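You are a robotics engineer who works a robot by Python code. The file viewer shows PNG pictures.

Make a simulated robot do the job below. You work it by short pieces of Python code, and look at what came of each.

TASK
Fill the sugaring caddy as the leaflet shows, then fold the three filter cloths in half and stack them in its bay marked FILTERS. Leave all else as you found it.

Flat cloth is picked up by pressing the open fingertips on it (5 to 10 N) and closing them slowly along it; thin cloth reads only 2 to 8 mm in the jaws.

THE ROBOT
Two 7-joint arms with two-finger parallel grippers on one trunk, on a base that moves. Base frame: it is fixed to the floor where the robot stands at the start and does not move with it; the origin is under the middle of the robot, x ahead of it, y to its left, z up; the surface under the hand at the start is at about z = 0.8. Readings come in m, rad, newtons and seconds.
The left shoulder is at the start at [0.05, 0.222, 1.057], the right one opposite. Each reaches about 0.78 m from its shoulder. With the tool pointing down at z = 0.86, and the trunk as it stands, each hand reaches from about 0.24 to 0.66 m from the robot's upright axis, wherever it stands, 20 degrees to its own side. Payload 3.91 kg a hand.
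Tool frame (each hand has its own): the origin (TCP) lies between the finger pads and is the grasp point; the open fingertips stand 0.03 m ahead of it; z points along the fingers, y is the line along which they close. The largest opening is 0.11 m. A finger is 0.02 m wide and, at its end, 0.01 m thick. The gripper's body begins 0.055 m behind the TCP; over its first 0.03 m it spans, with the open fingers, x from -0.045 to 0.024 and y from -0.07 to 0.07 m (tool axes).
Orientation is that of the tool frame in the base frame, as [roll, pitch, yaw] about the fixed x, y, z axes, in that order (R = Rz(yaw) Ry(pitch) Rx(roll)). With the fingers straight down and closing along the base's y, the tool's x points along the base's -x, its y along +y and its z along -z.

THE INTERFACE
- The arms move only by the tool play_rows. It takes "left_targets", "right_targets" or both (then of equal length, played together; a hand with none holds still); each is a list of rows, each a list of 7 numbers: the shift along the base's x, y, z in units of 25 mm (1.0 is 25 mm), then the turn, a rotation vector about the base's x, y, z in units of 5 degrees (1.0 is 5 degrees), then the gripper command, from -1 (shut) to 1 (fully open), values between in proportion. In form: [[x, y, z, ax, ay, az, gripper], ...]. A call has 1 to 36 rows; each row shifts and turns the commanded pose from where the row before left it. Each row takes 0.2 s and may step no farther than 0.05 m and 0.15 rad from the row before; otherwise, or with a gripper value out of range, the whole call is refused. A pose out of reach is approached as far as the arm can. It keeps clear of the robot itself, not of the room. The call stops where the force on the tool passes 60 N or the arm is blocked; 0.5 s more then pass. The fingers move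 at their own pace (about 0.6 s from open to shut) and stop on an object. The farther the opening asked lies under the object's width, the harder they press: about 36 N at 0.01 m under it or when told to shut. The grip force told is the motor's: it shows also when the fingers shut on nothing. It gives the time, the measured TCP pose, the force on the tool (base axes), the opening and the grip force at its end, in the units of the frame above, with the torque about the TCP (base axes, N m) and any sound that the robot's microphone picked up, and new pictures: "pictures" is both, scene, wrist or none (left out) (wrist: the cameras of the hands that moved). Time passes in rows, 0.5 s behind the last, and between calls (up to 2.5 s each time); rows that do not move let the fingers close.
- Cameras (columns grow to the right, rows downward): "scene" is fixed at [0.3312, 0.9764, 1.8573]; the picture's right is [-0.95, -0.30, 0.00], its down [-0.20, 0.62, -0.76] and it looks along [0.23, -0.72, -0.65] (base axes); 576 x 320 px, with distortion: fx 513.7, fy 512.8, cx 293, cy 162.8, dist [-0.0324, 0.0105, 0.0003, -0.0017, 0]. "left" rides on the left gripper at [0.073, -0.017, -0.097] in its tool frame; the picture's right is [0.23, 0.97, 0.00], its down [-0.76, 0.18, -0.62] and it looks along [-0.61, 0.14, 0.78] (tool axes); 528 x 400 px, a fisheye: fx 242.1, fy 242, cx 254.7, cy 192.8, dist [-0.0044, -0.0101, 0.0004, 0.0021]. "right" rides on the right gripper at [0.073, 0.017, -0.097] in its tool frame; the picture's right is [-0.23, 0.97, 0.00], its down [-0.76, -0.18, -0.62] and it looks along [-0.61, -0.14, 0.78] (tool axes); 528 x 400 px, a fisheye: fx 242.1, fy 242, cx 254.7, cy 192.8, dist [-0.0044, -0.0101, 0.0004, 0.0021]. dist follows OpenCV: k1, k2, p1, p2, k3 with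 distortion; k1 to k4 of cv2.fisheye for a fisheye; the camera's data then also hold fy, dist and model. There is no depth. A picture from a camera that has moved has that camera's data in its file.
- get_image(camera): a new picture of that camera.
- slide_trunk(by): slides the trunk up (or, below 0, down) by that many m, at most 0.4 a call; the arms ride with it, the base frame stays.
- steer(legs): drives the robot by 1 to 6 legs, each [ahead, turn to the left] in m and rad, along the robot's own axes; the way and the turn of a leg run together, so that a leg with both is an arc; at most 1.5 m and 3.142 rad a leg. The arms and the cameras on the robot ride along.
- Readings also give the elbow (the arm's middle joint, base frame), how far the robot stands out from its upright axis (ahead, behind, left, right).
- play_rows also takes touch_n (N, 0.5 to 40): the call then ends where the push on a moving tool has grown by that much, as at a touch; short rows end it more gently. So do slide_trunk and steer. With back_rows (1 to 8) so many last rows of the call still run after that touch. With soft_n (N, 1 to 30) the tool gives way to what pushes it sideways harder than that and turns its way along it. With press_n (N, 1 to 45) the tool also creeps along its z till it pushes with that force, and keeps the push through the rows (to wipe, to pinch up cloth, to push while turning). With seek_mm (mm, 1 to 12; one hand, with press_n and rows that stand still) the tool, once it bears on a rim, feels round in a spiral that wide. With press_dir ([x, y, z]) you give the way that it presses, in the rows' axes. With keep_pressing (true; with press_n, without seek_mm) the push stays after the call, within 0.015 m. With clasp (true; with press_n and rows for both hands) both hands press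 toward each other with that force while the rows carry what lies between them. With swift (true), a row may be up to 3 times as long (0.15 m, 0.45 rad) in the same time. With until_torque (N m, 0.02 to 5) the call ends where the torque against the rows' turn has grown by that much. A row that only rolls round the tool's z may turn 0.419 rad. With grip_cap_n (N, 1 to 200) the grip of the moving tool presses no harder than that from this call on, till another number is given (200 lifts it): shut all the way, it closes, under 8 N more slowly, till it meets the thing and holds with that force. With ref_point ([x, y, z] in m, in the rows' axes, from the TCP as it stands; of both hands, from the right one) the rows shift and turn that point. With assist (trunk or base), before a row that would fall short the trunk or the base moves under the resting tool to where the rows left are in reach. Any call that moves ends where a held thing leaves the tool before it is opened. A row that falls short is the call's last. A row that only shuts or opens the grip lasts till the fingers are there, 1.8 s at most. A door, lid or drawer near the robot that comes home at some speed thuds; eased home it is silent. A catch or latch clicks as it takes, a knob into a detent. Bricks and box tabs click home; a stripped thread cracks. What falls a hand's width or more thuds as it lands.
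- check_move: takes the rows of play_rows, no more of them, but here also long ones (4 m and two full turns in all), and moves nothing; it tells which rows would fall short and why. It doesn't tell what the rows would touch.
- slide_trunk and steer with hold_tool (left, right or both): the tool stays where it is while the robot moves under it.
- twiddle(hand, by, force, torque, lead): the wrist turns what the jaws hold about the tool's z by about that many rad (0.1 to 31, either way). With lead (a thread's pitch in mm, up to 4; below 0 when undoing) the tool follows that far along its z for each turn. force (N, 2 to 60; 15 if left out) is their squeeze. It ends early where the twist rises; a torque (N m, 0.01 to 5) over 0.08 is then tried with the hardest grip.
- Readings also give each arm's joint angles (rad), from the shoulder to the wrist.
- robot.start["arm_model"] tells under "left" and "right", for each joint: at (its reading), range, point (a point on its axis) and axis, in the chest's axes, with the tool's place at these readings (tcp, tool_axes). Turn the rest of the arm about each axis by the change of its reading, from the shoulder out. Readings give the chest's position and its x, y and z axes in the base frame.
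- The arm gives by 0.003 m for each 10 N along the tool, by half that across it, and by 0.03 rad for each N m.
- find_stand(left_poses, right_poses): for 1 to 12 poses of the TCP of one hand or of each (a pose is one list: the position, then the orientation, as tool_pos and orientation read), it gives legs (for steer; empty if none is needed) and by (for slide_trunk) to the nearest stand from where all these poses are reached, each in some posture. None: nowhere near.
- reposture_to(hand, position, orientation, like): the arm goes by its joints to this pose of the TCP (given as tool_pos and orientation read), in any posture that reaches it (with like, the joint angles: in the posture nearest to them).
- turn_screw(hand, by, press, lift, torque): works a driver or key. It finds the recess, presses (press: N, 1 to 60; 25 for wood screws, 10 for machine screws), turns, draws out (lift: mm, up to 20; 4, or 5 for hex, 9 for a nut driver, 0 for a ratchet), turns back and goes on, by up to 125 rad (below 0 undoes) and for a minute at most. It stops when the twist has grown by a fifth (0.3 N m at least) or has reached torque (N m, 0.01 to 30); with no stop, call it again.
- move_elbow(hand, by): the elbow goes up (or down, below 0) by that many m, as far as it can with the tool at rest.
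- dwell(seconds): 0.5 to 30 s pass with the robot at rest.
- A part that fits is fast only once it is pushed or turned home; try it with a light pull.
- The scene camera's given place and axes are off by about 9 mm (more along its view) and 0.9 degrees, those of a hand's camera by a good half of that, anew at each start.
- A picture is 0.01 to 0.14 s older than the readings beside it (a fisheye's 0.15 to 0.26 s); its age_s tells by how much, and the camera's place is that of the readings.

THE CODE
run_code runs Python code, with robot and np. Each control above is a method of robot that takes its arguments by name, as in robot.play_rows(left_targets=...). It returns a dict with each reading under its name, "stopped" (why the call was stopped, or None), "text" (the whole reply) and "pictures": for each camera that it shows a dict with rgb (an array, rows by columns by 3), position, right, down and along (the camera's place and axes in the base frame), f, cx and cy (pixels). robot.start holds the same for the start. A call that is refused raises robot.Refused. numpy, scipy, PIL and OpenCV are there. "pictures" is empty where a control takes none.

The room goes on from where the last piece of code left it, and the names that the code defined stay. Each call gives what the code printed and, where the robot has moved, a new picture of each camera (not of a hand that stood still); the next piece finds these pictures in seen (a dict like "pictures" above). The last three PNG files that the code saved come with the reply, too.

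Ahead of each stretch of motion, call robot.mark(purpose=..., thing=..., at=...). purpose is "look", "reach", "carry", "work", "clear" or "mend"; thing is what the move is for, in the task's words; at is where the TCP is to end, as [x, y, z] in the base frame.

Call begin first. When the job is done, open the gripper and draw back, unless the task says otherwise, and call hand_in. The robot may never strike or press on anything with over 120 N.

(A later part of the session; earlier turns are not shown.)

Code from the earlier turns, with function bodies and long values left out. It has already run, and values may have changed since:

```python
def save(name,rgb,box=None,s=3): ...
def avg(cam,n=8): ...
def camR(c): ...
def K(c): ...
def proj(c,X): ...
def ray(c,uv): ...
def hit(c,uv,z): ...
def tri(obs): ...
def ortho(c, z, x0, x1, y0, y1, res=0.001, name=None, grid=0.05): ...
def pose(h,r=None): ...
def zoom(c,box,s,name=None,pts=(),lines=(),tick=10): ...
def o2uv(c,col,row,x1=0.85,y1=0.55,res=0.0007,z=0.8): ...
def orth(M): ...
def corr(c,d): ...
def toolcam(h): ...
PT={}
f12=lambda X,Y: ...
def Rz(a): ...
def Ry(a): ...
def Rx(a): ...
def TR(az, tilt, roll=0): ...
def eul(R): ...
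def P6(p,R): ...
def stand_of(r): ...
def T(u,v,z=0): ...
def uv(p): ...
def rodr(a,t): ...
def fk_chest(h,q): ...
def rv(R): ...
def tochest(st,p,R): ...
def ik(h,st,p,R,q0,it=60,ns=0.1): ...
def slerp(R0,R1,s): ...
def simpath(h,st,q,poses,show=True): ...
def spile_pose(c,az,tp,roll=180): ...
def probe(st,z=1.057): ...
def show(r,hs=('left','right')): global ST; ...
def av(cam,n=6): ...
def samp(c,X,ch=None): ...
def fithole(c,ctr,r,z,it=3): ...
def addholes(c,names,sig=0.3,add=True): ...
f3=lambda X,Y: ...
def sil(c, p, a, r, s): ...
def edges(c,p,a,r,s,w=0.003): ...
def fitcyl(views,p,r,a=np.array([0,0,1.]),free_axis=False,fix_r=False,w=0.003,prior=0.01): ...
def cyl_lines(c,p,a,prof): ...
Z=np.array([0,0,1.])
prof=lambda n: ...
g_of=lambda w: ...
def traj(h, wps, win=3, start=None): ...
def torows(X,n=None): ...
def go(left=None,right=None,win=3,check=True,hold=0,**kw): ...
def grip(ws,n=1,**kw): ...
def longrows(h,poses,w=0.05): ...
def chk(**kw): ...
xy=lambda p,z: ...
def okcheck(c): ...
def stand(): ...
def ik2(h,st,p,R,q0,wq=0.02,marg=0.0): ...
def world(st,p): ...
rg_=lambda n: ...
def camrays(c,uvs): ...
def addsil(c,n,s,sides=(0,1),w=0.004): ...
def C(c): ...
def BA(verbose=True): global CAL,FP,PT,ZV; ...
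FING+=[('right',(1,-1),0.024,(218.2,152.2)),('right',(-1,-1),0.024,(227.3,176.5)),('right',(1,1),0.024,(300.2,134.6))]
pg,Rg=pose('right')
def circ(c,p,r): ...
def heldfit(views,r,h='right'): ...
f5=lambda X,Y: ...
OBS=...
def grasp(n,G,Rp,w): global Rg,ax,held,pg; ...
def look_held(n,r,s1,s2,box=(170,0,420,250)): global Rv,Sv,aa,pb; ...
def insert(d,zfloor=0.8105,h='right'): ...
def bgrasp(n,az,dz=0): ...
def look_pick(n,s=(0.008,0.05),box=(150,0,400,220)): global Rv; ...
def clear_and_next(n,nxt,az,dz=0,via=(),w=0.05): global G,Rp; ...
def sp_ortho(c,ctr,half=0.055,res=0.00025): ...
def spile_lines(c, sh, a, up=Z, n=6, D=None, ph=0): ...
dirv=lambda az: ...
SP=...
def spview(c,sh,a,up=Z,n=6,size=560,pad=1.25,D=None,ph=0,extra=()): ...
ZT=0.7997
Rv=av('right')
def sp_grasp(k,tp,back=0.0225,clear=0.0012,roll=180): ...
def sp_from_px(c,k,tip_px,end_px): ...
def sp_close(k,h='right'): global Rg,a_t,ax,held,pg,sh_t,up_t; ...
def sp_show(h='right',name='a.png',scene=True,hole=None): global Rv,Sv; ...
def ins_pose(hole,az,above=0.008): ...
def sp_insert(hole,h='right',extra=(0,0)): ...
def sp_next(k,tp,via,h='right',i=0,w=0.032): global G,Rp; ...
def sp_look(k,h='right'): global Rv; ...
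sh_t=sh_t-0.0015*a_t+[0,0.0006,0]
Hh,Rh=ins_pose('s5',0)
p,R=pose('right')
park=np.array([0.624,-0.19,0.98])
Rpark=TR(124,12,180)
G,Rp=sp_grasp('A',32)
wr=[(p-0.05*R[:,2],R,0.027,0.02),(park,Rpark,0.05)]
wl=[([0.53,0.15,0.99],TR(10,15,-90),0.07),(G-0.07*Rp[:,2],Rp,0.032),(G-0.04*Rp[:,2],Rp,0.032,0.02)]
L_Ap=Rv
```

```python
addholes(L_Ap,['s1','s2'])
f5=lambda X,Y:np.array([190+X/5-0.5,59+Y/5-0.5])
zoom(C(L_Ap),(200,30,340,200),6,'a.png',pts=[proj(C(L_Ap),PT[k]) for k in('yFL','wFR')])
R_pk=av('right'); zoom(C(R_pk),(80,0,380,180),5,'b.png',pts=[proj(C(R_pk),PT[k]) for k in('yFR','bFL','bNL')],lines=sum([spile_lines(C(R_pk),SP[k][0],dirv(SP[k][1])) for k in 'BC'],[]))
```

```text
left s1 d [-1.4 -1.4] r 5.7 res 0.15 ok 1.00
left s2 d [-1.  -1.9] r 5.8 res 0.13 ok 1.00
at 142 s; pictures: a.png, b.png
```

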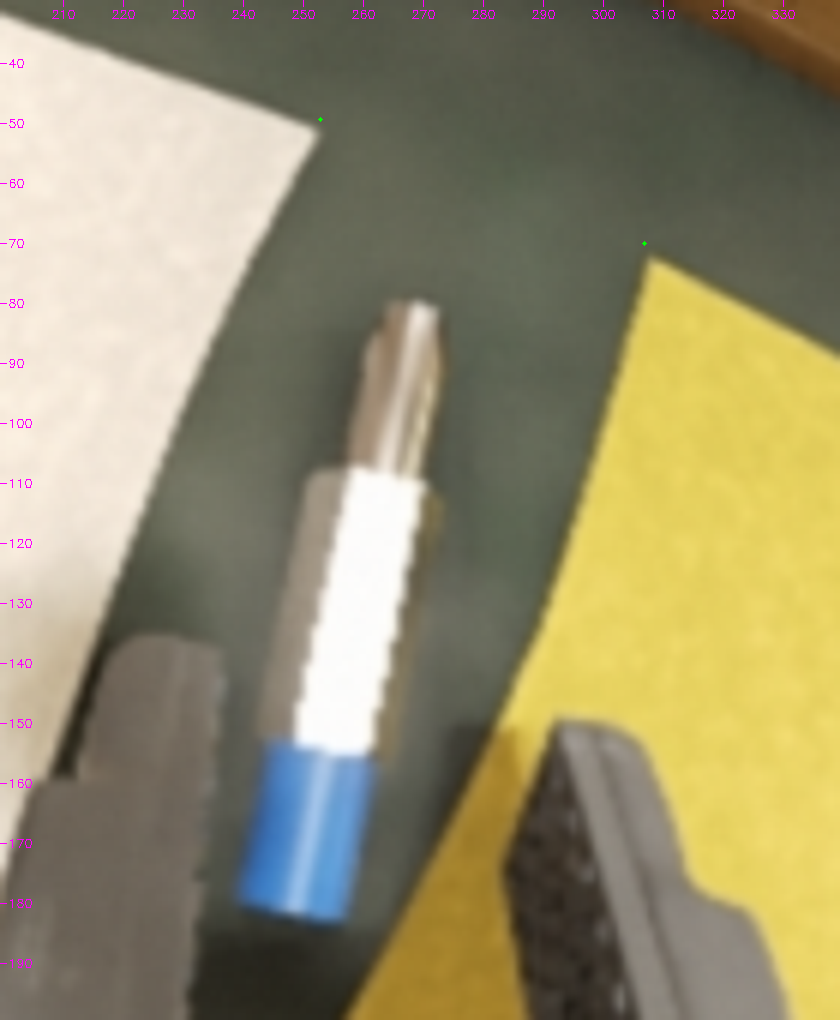

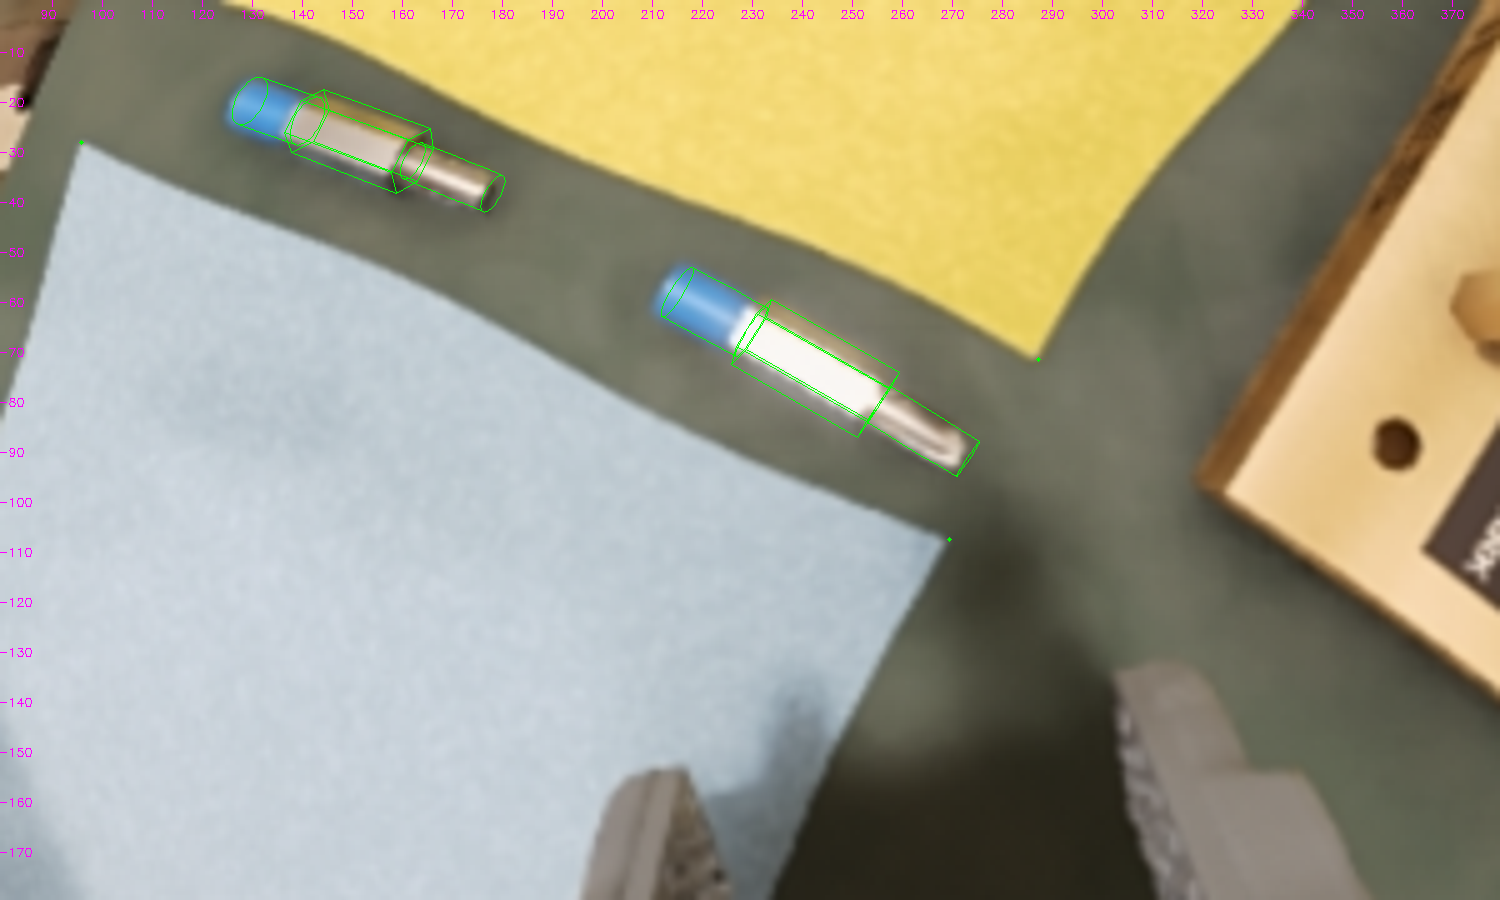

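```python
OBS+=[(L_Ap,'wFR',np.array([253,51.2]),0.5),(L_Ap,'yFL',np.array([307.6,72.0]),0.5),(R_pk,'bNL',np.array([95.7,27.6]),0.5),(R_pk,'yFR',np.array([286.6,71.6]),0.5),(R_pk,'bFL',np.array([269.2,107.4]),0.5)]
FING+=[('left',(1,-1),0.0159,(236.8,137.3)),('left',(1,1),0.0159,(292,149)),('left',(-1,1),0.0159,(282.8,174))]
addholes(R_pk,['s6'])
BA()
sp_from_px(L_Ap,'A',(267.7,80.6),(247.7,181.2))
cc=C(L_Ap); a=dirv(SP['A'][1]); n_=np.cross(Z,a)
for px in ((290,130),(282,150),(272,170)):
    q=hit(cc,px,ZT+0.001)-SP['A'][0]; print('cloth edge along %.1f lateral %.1f'%(q@a*1000,q@n_*1000))
```

```text
right s6 d [-1.1 -0.2] r 5.7 res 0.14 ok 1.00
cost 81.1 n 677
scene [3.1 0.  7.2] [ 0.56  0.06 -0.54]
left [-4.5  0.7  0.9] [ 0.28 -0.17 -0.66]
right [-5.4  2.3 -0.6] [-0.11 -0.32 -0.58]
[0.0095 0.0299 0.0011] {'caddy': 0.8387, 'cloth': 0.8009, 'table': 0.7993, 'h_b': 0.8884, 'r_b': 0.0164, 'r_cup': 0.0214, 'r_tube': 0.0126}
 view right [ 0. -0.  0.] [-0.   -0.   -0.01]
 view left [-0.2 -0.6  0. ] [-0.05  0.03  0.04]
 view right [ 0.1  0.2 -0.1] [ 0.02 -0.02  0.  ]
   ('scene', 'wNR', array([0.1, 1. ]))
   ('right', 'sil', 'darkT', array([-0.8, -0.8, -0.7, -0.7, -0.5, -0.5, -0.6, -0.7, -1.1, -1.1, -1. ,
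       -1. , -0.7, -0.5, -0.3, -0. ]))
   ('right', 'sil', 'amberT', array([-1. , -1.1, -0.8, -0.1,  0.3,  0.4,  0.6,  0.8, -0.5, -0.6, -1.1,
       -0.5, -0.8, -0.2,  1. ,  1. ]))
   ('right', 'sil', 'goldT', array([0.6, 0.7, 0.6, 0.7, 0.7, 0.9, 0.7, 0.9, 0.9, 0.6, 0.7, 0.9, 0.9,
       0.9, 0.7, 0.9]))
   ('left', 'fing', [[0.3, -0.3], [-0.2, -0.2], [0.1, 0.1], [-0.2, 0.1], [-0.6, 0.4], [0.1, -0.0], [0.4, 0.3]])
   ('right', 'fing', [[0.2, 0.0], [0.1, -0.5], [-0.2, 0.3], [-0.3, 0.4], [0.3, -0.3], [0.2, 0.2], [-0.2, -0.1]])
A len 79.3 shift [-3.1 -0.1  0. ] daz -0.8
cloth edge along -8.9 lateral -25.9
cloth edge along -26.0 lateral -22.6
cloth edge along -43.0 lateral -17.8
at 142 s; pictures: none, as the robot has not moved
```

```python
G,Rp=sp_grasp('A',32,clear=0.0014)
go(left=[(G+0.0005*n_,Rp,0.026,0.012)],win=2)
sp_close('A','left')
for az in (-20,-10,0):
    Hh,Rh=ins_pose('s1',az)
    c=chk(left=[(pg-0.03*Rg[:,2]+[0,0,0.03],Rg),([0.63,0.125,0.925],TR(-5,44,-90)),(Hh+[0,0,0.02],Rh),(Hh-[0,0,0.036],Rh)])
sp_show('left',scene=False)
```

```text
t 143.6 stopped: None | base [0.1554, 0.0095, 0.344] chest [0.152, 0.0124, 1.059]
left [0.5815, 0.1537, 0.8317] [-179.9  -32.     4.4] F [0.0, 0.0, 2.5] M [-0.02, -0.01, 0.16] w 0.0259 gf 0.0 q [2.0, 0.112, -2.246, 1.894, -2.018, 0.845, 1.754] elb [0.378, 0.348, 1.172]
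>> ["left joints allow a turn about the tool's z of: [5.061, -2.269]"]
  n 6 left err mm [-0.5 -0.3  0.1] deg [ 0.08 -0.02  0.3 ]
t 144.1 stopped: None | base [0.1554, 0.0095, 0.344] chest [0.152, 0.0124, 1.059]
left [0.5813, 0.1536, 0.8317] [-179.9  -32.     4.4] F [0.4, -0.2, 1.3] M [-0.04, 0.0, 0.13] w 0.0158 gf 35.9 q [2.0, 0.112, -2.246, 1.895, -2.018, 0.846, 1.754] elb [0.378, 0.348, 1.172]
>> ["left joints allow a turn about the tool's z of: [5.061, -2.269]"]
in hand [0.0161 0.     0.0386] [0.848 0.    0.53 ]
every row is in reach
every row is in reach
every row is in reach
at 144 s; pictures: scene, left, a.png
```

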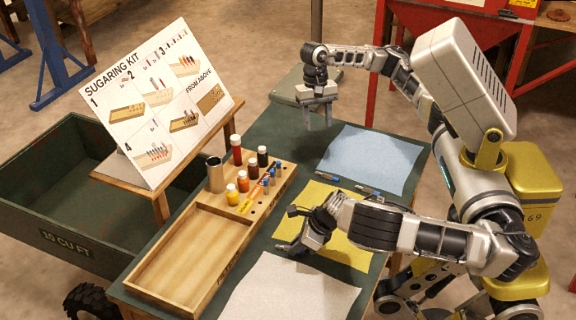

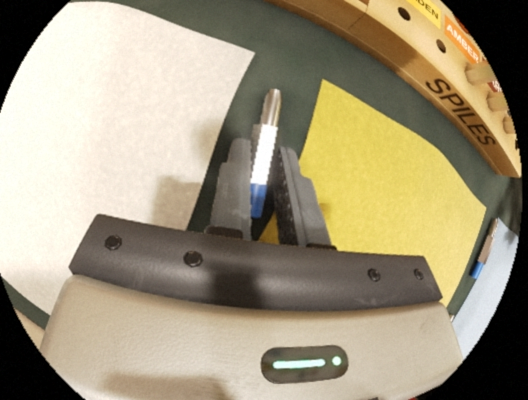

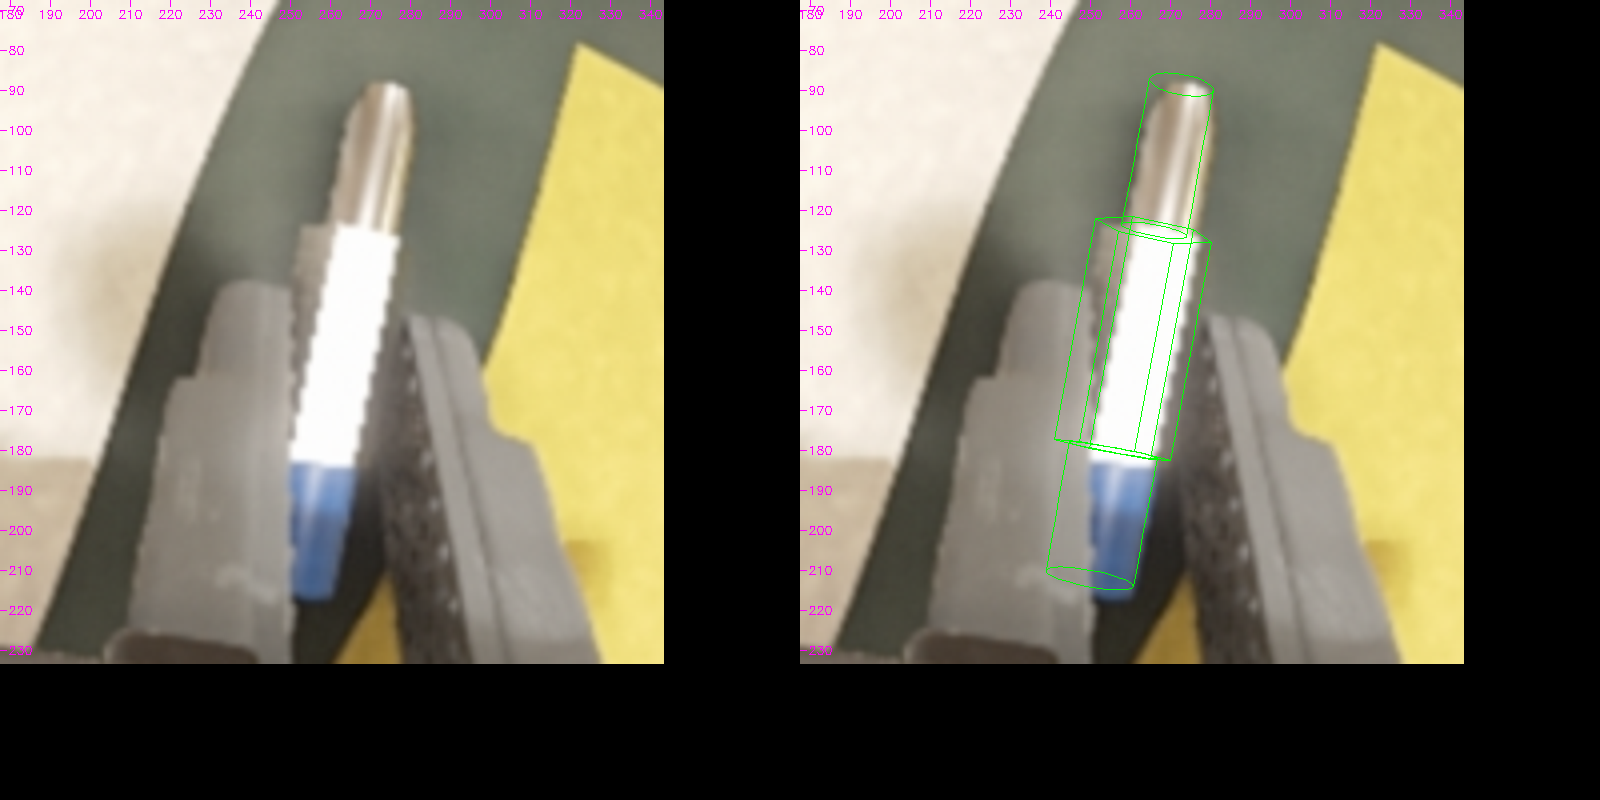

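```python
sh_t=sh_t-0.0013*a_t+[0,0.0008,0]
Hh,Rh=ins_pose('s1',-12)
robot.mark(purpose='carry',thing='spile 4 of 6',at=(Hh-[0,0,0.032]).tolist())
go(left=[(pg-0.02*Rg[:,2]+[0,0,0.035],Rg,0,0.028),([0.635,0.135,0.925],TR(-5,44,-90),0),(Hh+[-0.003,0.003,0.016],Rh,0),(Hh,Rh,0,0.012)],win=2.5)
sp_show('left',hole='s1')
addholes(Rv,['s1','s2'],add=False)
```

```text
t 150.9 stopped: None | base [0.1554, 0.0095, 0.344] chest [0.152, 0.0125, 1.059]
left [0.7023, 0.0924, 0.9028] [-179.8   58.2  168.3] F [0.9, 2.4, -0.6] M [-0.08, -0.15, -0.24] w 0.0158 gf 36.0 q [1.939, 0.007, -2.199, 1.592, -2.538, 0.654, -1.302] elb [0.395, 0.32, 1.155]
>> ["left joints allow a turn about the tool's z of: [2.269, -5.411]"]
  n 32 left err mm [-0.4  0.3 -0.9] deg [-0.16 -0.21  0.1 ]
left s1 d [ 2.7 -0.5] r 5.9 res 0.15 ok 1.00
left s2 d [ 2.8 -1.5] r 5.9 res 0.15 ok 1.00
at 151 s; pictures: scene, left, a.png
```

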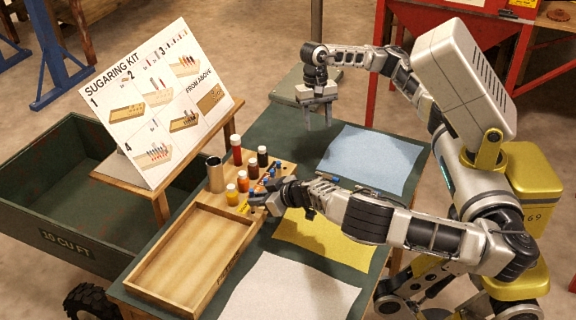

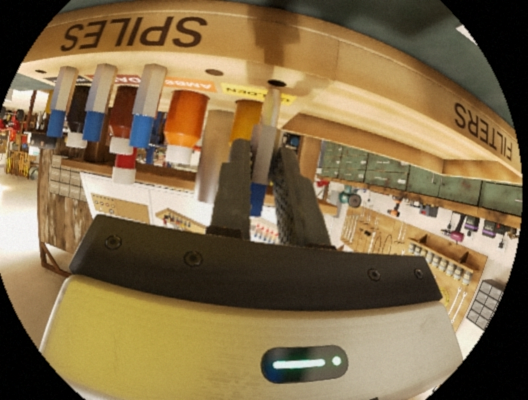

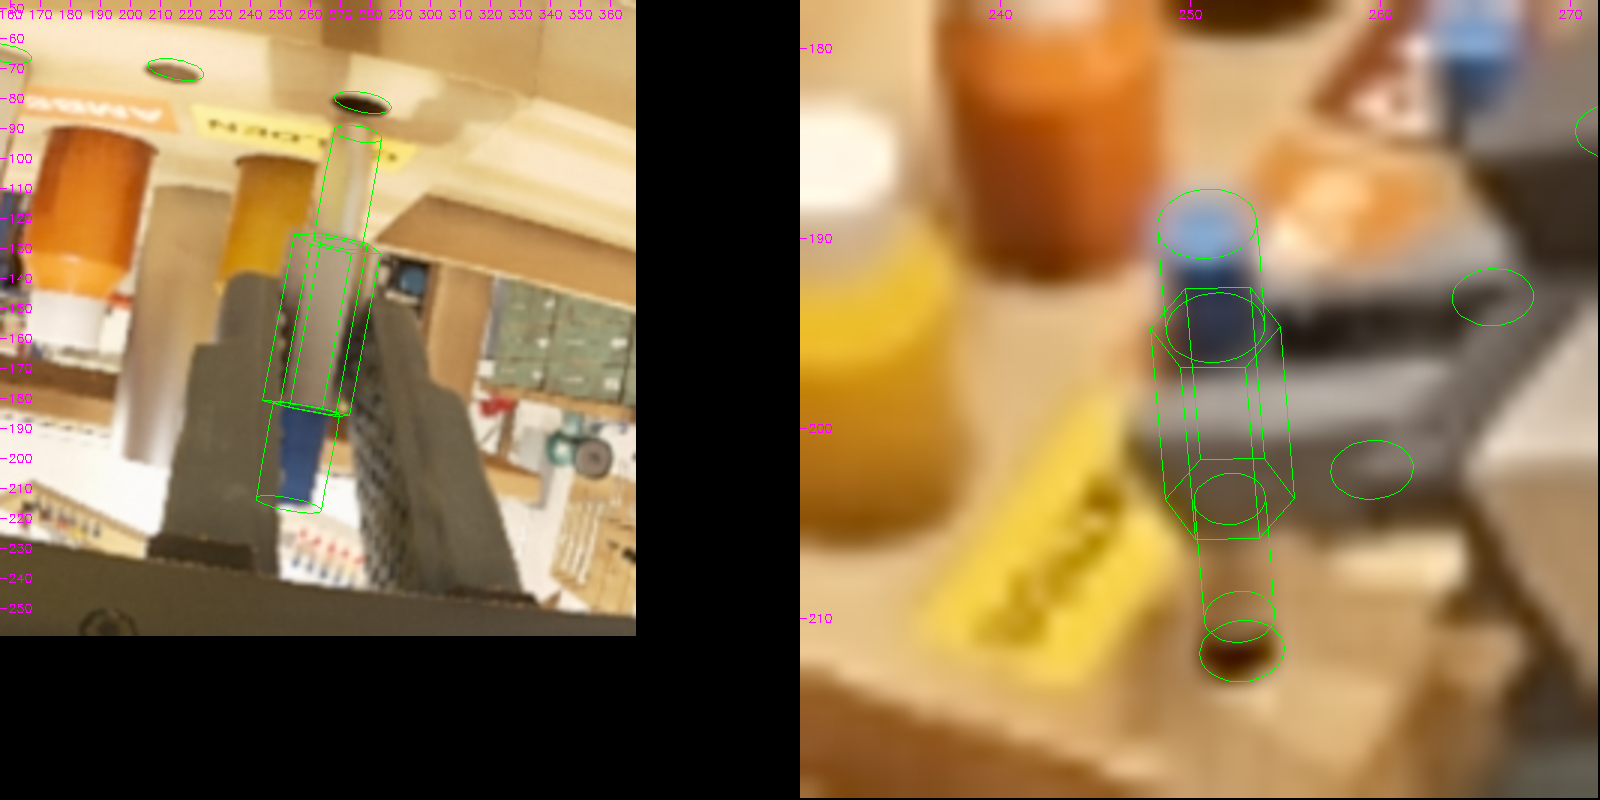

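```python
e=sp_insert('s1','left',extra=(0.0002,0.0))
st=stand(); print(st,uv(st))
```

```text
corr [ 0.4 -0.2  0. ]
t 153.5 stopped: stopped in row 10 (left hand): the force on the tool changed by as much as was asked; the commanded pose now lies on the row's line, as far along as the tool got | base [0.1554, 0.0095, 0.344] chest [0.152, 0.0124, 1.0589]
left [0.7027, 0.0929, 0.8741] [-179.9   58.2  167.9] F [1.8, 1.6, 0.1] M [0.03, -0.08, -0.06] w 0.0158 gf 36.7 q [1.857, 0.007, -2.204, 1.567, -2.628, 0.667, -1.278] elb [0.402, 0.322, 1.132]
>> ["left joints allow a turn about the tool's z of: [2.269, -5.411]", "stopped in row 10 (left hand): the force on the tool changed by as much as was asked; the commanded pose now lies on the row's line, as far along as the tool got"]
  n 10 left err mm [0.  0.7 6.5] deg [ 0.06 -0.01 -0.3 ]
shoulder over top mm 2.5 [0.1 0.7 2.6]
(0.152, 0.0124, np.float64(19.603718448165104), 1.0589) [-0.19004941 -0.05631868]
at 154 s; pictures: scene, left
```

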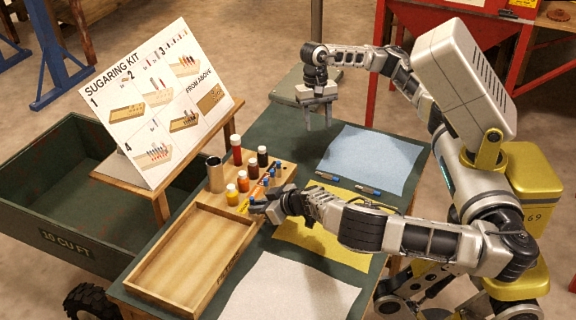

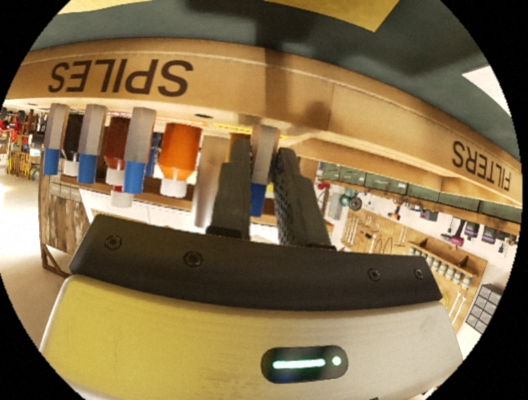

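```python
sp_from_px(R_pk,'C',(271.8,90.2),(213.6,57.2))
p,R=pose('left'); G,Rp=sp_grasp('C',32)
stB=(st[0]-0.11*np.cos(np.radians(st[2]-57)),st[1]-0.11*np.sin(np.radians(st[2]-57)),st[2]-57,st[3]); print(stB,uv(stB))
pc,Rc=tochest(stB,xy(G-0.06*Rp[:,2],0.965),Rp); pw=world(st,pc); Rw=Rz(st[2])@Rc; print(pw)
wl=[(p-0.05*R[:,2],R,0.027,0.02),([0.625,0.19,0.95],TR(15,42,-90),0.03),(pw,Rw,0.032)]
c=chk(left=[(x[0],x[1]) for x in wl]); assert okcheck(c)
robot.mark(purpose='clear',thing='spile 4 of 6',at=wl[0][0].tolist())
grip({'left':0.027})
robot.mark(purpose='reach',thing='spile 5 of 6',at=G.tolist())
go(left=wl,win=2.5)
r=show(robot.steer(legs=[[0,-0.995],[-0.11,0]]))
st=stand(); print(st,uv(st))
sp_look('C','left')
```

```text
C len 78.1 shift [-1.7  0.6  0. ] daz 0.3
(np.float64(0.06461005592490168), np.float64(0.07920567097598218), np.float64(-37.396281551834896), 1.0589) [-0.28536373 -0.00140802]
[0.58356094 0.2859732  0.965     ]
every row is in reach
t 154.1 stopped: None | base [0.1554, 0.0095, 0.344] chest [0.152, 0.0124, 1.059]
left [0.7027, 0.0929, 0.8741] [-179.9   58.2  167.9] F [2.0, 1.5, -0.1] M [0.01, -0.1, -0.06] w 0.0269 gf 0.0 q [1.857, 0.007, -2.204, 1.567, -2.628, 0.667, -1.278] elb [0.402, 0.322, 1.132]
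>> ["left joints allow a turn about the tool's z of: [2.269, -5.411]"]
t 161.7 stopped: None | base [0.1554, 0.0095, 0.344] chest [0.152, 0.0124, 1.0595]
left [0.5843, 0.2862, 0.9641] [179.8 -32.2  46.4] F [-1.8, -0.6, 0.6] M [0.02, -0.37, -0.05] w 0.0328 gf 0.1 q [1.709, 0.478, -1.518, 1.798, -1.983, 1.758, 1.719] elb [0.339, 0.442, 1.098]
>> ["left joints allow a turn about the tool's z of: [4.712, -1.396]"]
  n 36 left err mm [ 0.7  0.2 -0.9] deg [ 0.02 -0.26  0.01]
t 165.6 stopped: None | base [0.0654, 0.0769, -0.659] chest [0.0659, 0.0798, 1.0595]
left [0.528, -0.1391, 0.9641] [179.9 -32.2 -11.4] F [-0.1, 1.5, 0.9] M [-0.23, 0.05, -0.07] w 0.0328 gf 0.0 q [1.707, 0.476, -1.518, 1.799, -1.984, 1.759, 1.719] elb [0.529, 0.151, 1.098]
right [0.1479, -0.4266, 0.9805] [-179.9  -12.1   66.3] F [-0.3, 2.2, -0.9] M [-0.32, -0.09, -0.06] w 0.0509 gf 0.1 q [1.564, 1.316, -1.204, 1.826, -1.265, 1.857, -1.229] elb [-0.133, -0.407, 1.066]
(0.0659, 0.0798, np.float64(-38.04684635304196), 1.0595) [-0.28416174 -0.00065145]
at 166 s; pictures: scene, right, left, a.png
```

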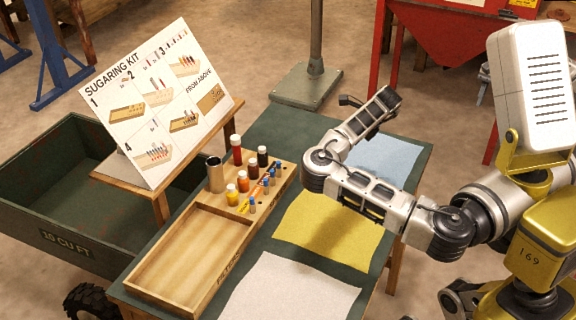

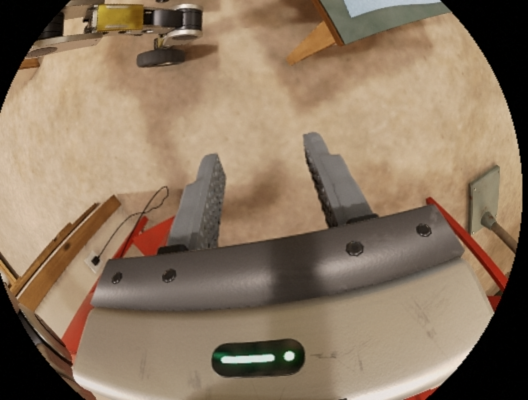

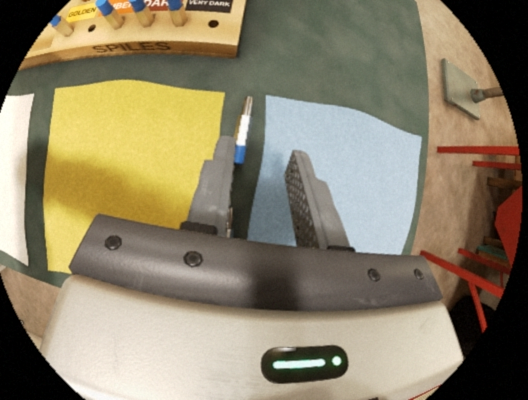

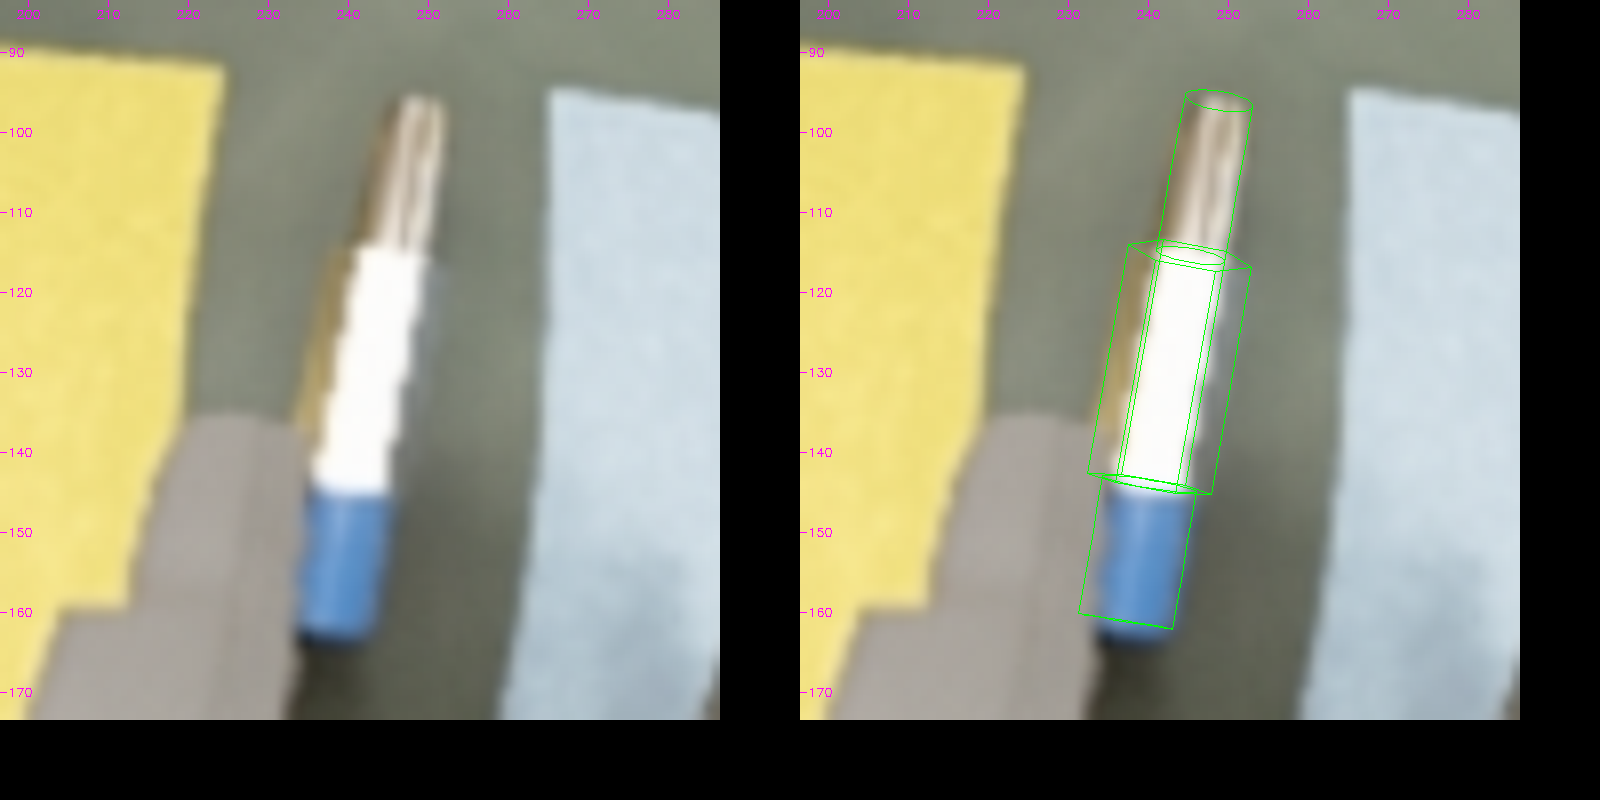

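```python
L_Cp=Rv
sp_from_px(Rv,'C',(249,96.3),(237.2,162.3))
G,Rp=sp_grasp('C',32,clear=0.0014)
for az in (-30,-20,-10):
    Hh,Rh=ins_pose('s6',az)
    c=chk(left=[(G-0.03*Rp[:,2],Rp),(G,Rp),(G-0.02*Rp[:,2]+[0,0,0.035],Rp),([0.62,-0.11,0.925],TR(-15,44,-90)),(Hh+[0,0,0.02],Rh),(Hh-[0,0,0.036],Rh)])
go(left=[(G-0.04*Rp[:,2],Rp,0.028,0.03),(G,Rp,0.027,0.012)],win=2)
sp_close('C','left'); sp_show('left',scene=False)
```

```text
C len 79.1 shift [-0.8 -0.1  0. ] daz 0.0
every row is in reach
every row is in reach
every row is in reach
t 167.7 stopped: None | base [0.0649, 0.0773, -0.659] chest [0.0657, 0.08, 1.0595]
left [0.5594, -0.1396, 0.8313] [180.  -32.1 -10.9] F [0.0, 0.0, 0.9] M [-0.12, -0.05, 0.1] w 0.0269 gf 0.0 q [1.473, 0.499, -1.667, 1.714, -2.232, 1.531, 1.749] elb [0.531, 0.157, 1.031]
>> ["left joints allow a turn about the tool's z of: [5.061, -1.745]"]
  n 9 left err mm [-0.2  0.2 -0.3] deg [ 0.   -0.09 -0.17]
t 168.7 stopped: None | base [0.0649, 0.0772, -0.659] chest [0.0656, 0.08, 1.0595]
left [0.5593, -0.1397, 0.8313] [180.  -32.1 -10.9] F [0.1, -0.2, 0.8] M [-0.12, 0.0, 0.11] w 0.0158 gf 36.0 q [1.473, 0.499, -1.669, 1.714, -2.232, 1.531, 1.749] elb [0.531, 0.157, 1.031]
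>> ["left joints allow a turn about the tool's z of: [5.061, -1.745]"]
in hand [0.016  0.     0.0381] [0.847 0.    0.531]
at 169 s; pictures: scene, left, a.png
```

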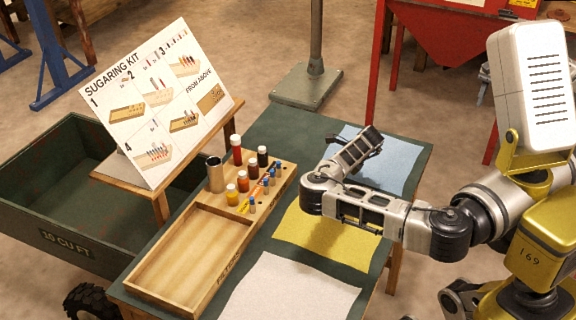

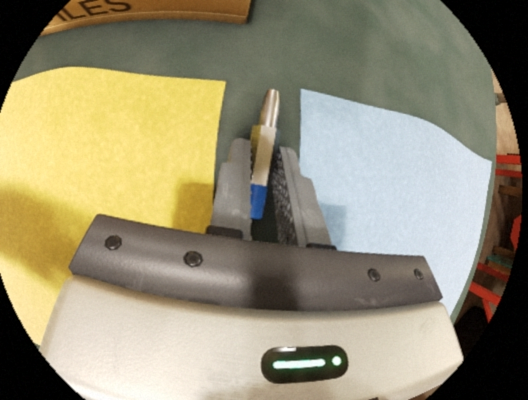

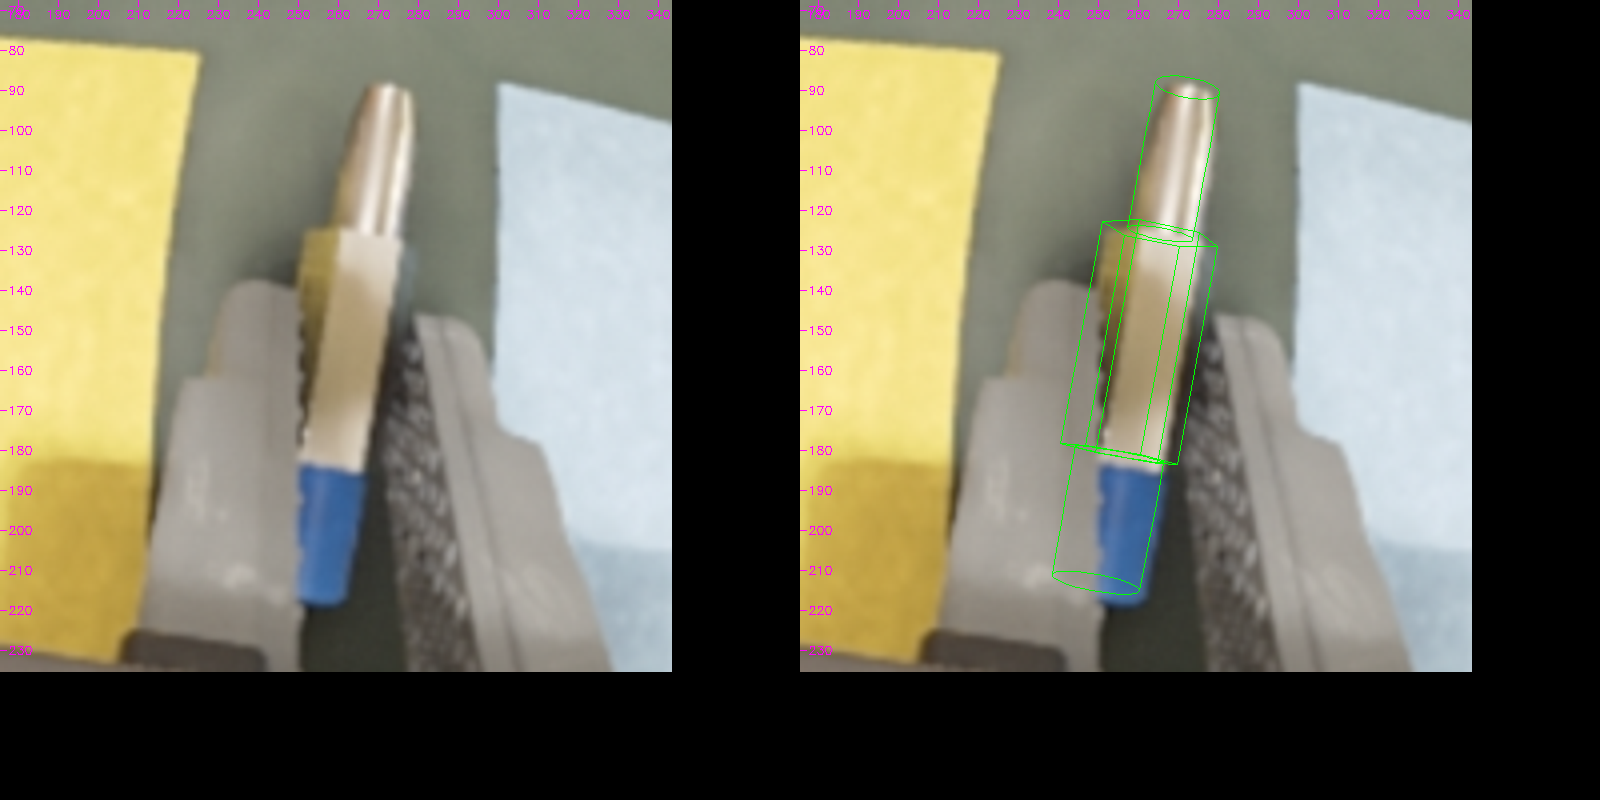

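```python
sh_t=sh_t-0.0014*a_t+[0,0.0004,0]
Hh,Rh=ins_pose('s6',-18)
robot.mark(purpose='carry',thing='spile 5 of 6',at=(Hh-[0,0,0.032]).tolist())
go(left=[(pg-0.02*Rg[:,2]+[0,0,0.035],Rg,0,0.028),([0.615,-0.112,0.922],TR(-15,44,-90),0),(Hh+[-0.003,0.0,0.014],Rh,0),(Hh,Rh,0,0.012)],win=2.5)
sp_show('left',hole='s6')
addholes(Rv,['s6'],add=False)
```

```text
t 175.4 stopped: None | base [0.0649, 0.0773, -0.659] chest [0.0657, 0.08, 1.0599]
left [0.6775, -0.1012, 0.9028] [179.9  58.1 161.8] F [0.9, 1.1, -0.6] M [-0.28, -0.06, -0.04] w 0.0158 gf 35.7 q [1.934, 0.627, -2.25, 1.787, -2.498, 1.143, -1.23] elb [0.529, 0.205, 1.137]
>> ["left joints allow a turn about the tool's z of: [1.92, -4.712]"]
  n 31 left err mm [ 0.3 -0.  -0.4] deg [-0.01 -0.19 -0.12]
left s6 d [ 2.3 -1. ] r 5.8 res 0.15 ok 1.00
at 175 s; pictures: scene, left, a.png
```

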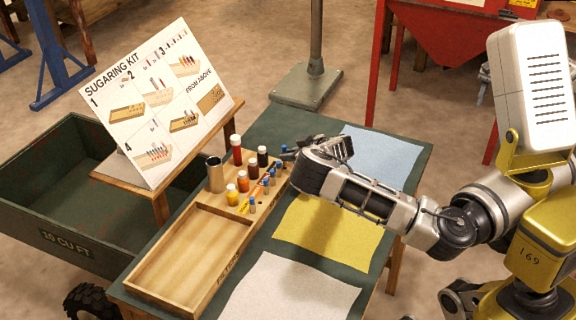

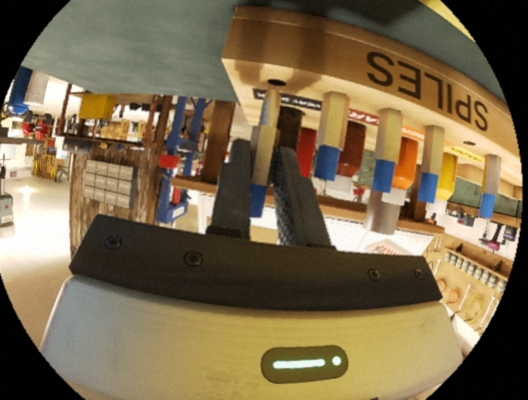

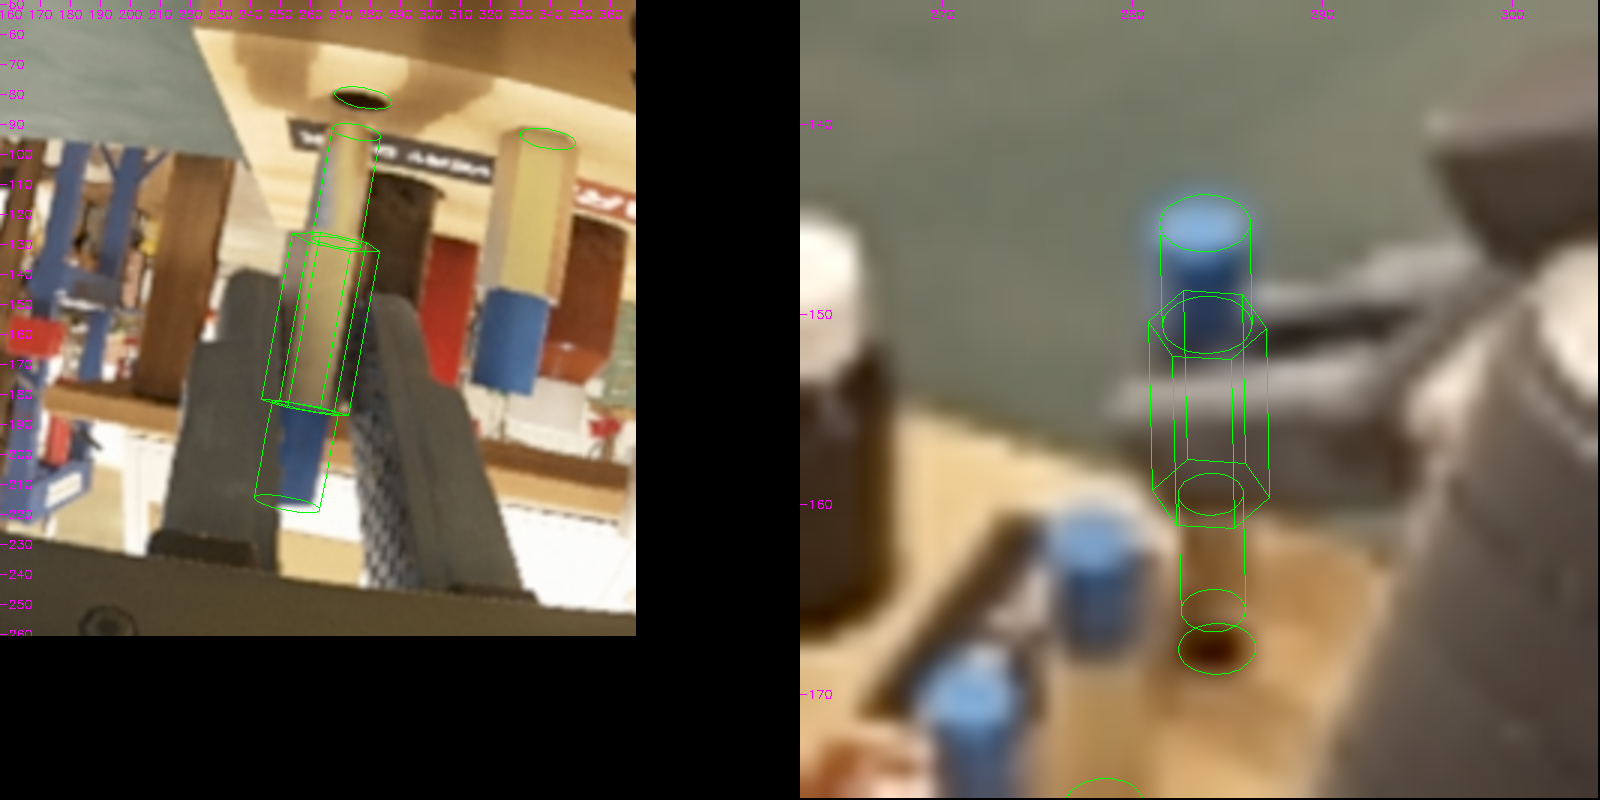

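```python
e=sp_insert('s6','left',extra=(0.0001,-0.0002))
assert e<0.004
SP['B']=(SP['B'][0]+[-0.001,0,0],SP['B'][1])
sp_next('B',32,[(np.array([0.54,-0.11,0.915]),TR(-14,42,-90),0.027)],h='left',i=6,w=0.029)
```

```text
corr [-0.4 -0.1  0. ]
t 177.9 stopped: stopped in row 10 (left hand): the force on the tool changed by as much as was asked; the commanded pose now lies on the row's line, as far along as the tool got | base [0.065, 0.0772, -0.659] chest [0.0655, 0.0802, 1.0599]
left [0.6769, -0.1006, 0.8736] [179.8  58.  161.9] F [-0.4, 3.3, 0.0] M [-0.14, -0.17, -0.03] w 0.0158 gf 36.1 q [1.864, 0.611, -2.26, 1.765, -2.562, 1.141, -1.176] elb [0.533, 0.197, 1.121]
>> ["left joints allow a turn about the tool's z of: [1.92, -4.712]", "stopped in row 10 (left hand): the force on the tool changed by as much as was asked; the commanded pose now lies on the row's line, as far along as the tool got"]
  n 10 left err mm [-0.2  0.7  6.5] deg [0.09 0.09 0.21]
shoulder over top mm 2.5 [-0.2  0.6  2.5]
every row is in reach
t 178.4 stopped: None | base [0.065, 0.0772, -0.661] chest [0.0657, 0.0801, 1.0599]
left [0.6771, -0.1019, 0.8738] [179.8  58.  161.8] F [-0.1, 1.1, -0.8] M [-0.23, -0.2, -0.08] w 0.0269 gf 0.0 q [1.862, 0.607, -2.26, 1.759, -2.559, 1.141, -1.178] elb [0.533, 0.196, 1.121]
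>> ["left joints allow a turn about the tool's z of: [1.92, -4.712]"]
t 185.1 stopped: None | base [0.0649, 0.0772, -0.659] chest [0.0657, 0.08, 1.0594]
left [0.4118, -0.1103, 0.8649] [-179.9  -31.8   -9.5] F [0.1, 0.4, 1.4] M [-0.19, 0.08, 0.02] w 0.0298 gf 0.1 q [1.705, 0.309, -1.81, 2.094, -1.977, 1.702, 2.288] elb [0.513, 0.104, 1.093]
>> ["left joints allow a turn about the tool's z of: [5.411, -0.873]"]
  n 32 left err mm [ 0.3  1.2 -0.4] deg [0.11 0.19 0.04]
at 185 s; pictures: scene, left, a.png
```

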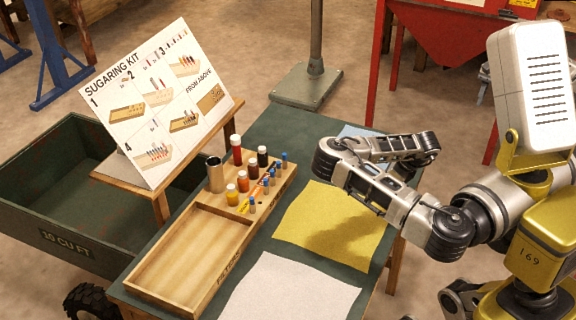

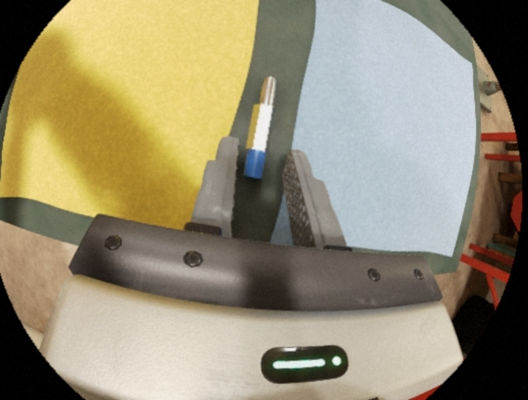

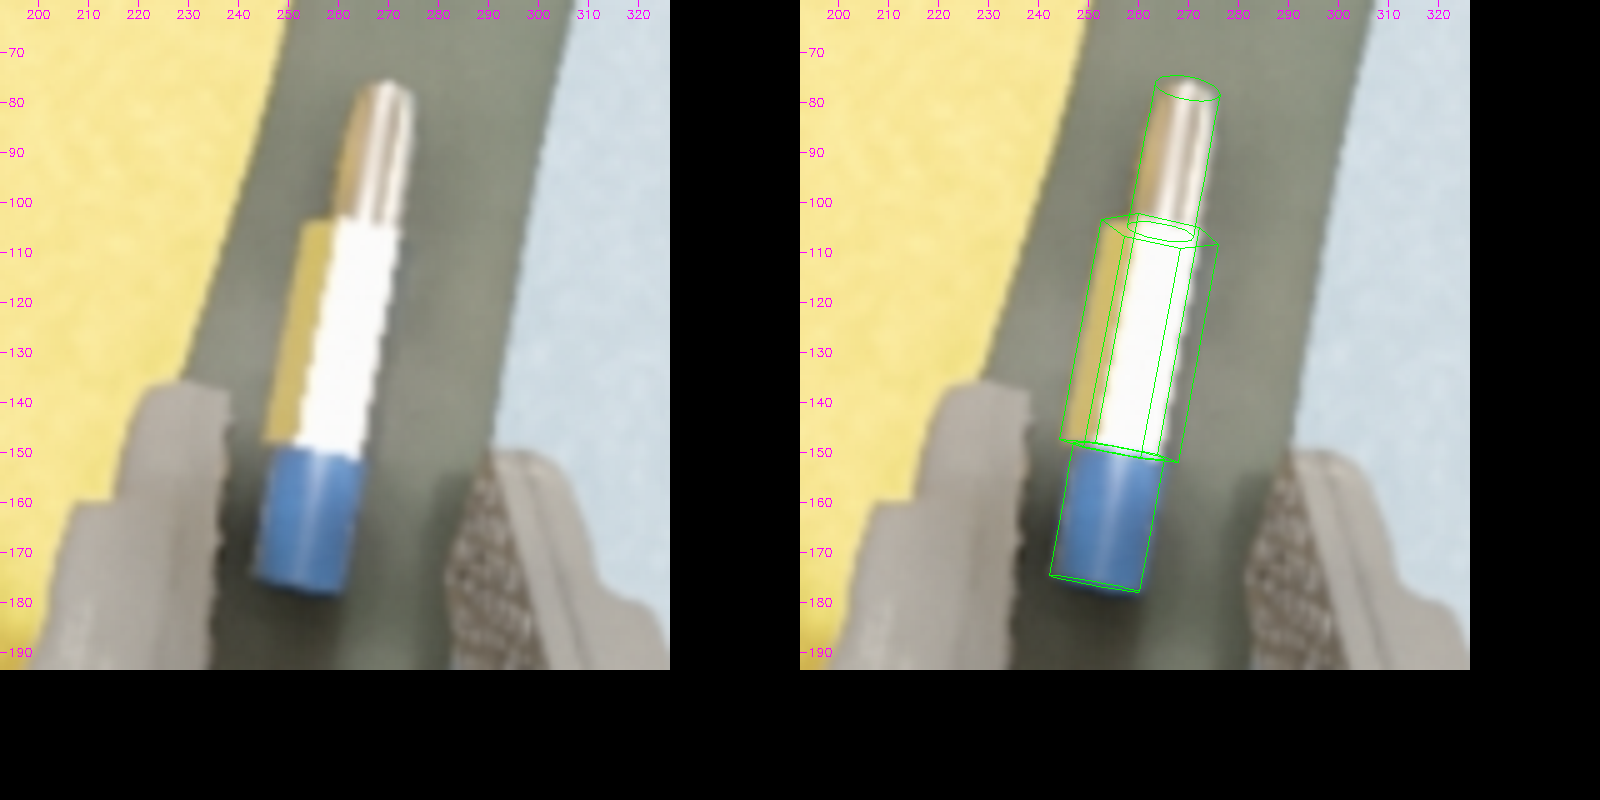

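```python
L_Bp=Rv
sp_from_px(Rv,'B',(269.6,77.2),(251.6,176.6))
G,Rp=sp_grasp('B',32,clear=0.0014)
go(left=[(G,Rp,0.026,0.012)],win=2)
sp_close('B','left')
for az in (-20,-12):
    Hh,Rh=ins_pose('s2',az)
    c=chk(left=[(pg+[0,0,0.045],Rg),([0.55,-0.02,0.92],TR(-12,44,-90)),(Hh-0.045*dirv(az)+[0,0,0.015],Rh),(Hh,Rh),(Hh-[0,0,0.036],Rh)])
sp_show('left',scene=False)
```

```text
B len 78.2 shift [-0.2  0.1  0. ] daz 0.4
t 186.6 stopped: None | base [0.0649, 0.0772, -0.659] chest [0.0656, 0.0801, 1.0594]
left [0.4325, -0.1149, 0.8318] [-179.9  -31.8   -9.1] F [-0.3, -0.6, 1.8] M [-0.13, 0.0, 0.14] w 0.0267 gf 0.2 q [1.646, 0.33, -1.876, 2.032, -2.072, 1.634, 2.255] elb [0.517, 0.109, 1.075]
>> ["left joints allow a turn about the tool's z of: [5.411, -1.047]"]
  n 6 left err mm [0.3 0.2 0.2] deg [0.11 0.19 0.03]
t 187.2 stopped: None | base [0.065, 0.0772, -0.659] chest [0.0657, 0.08, 1.0594]
left [0.4324, -0.1146, 0.8318] [179.9 -32.2  -9. ] F [0.0, 0.0, 1.2] M [-0.19, -0.07, 0.1] w 0.0158 gf 36.3 q [1.646, 0.328, -1.878, 2.035, -2.077, 1.639, 2.262] elb [0.516, 0.108, 1.075]
>> ["left joints allow a turn about the tool's z of: [5.411, -1.047]"]
in hand [0.0153 0.     0.0384] [0.846 0.    0.533]
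every row is in reach
every row is in reach
at 187 s; pictures: scene, left, a.png
```

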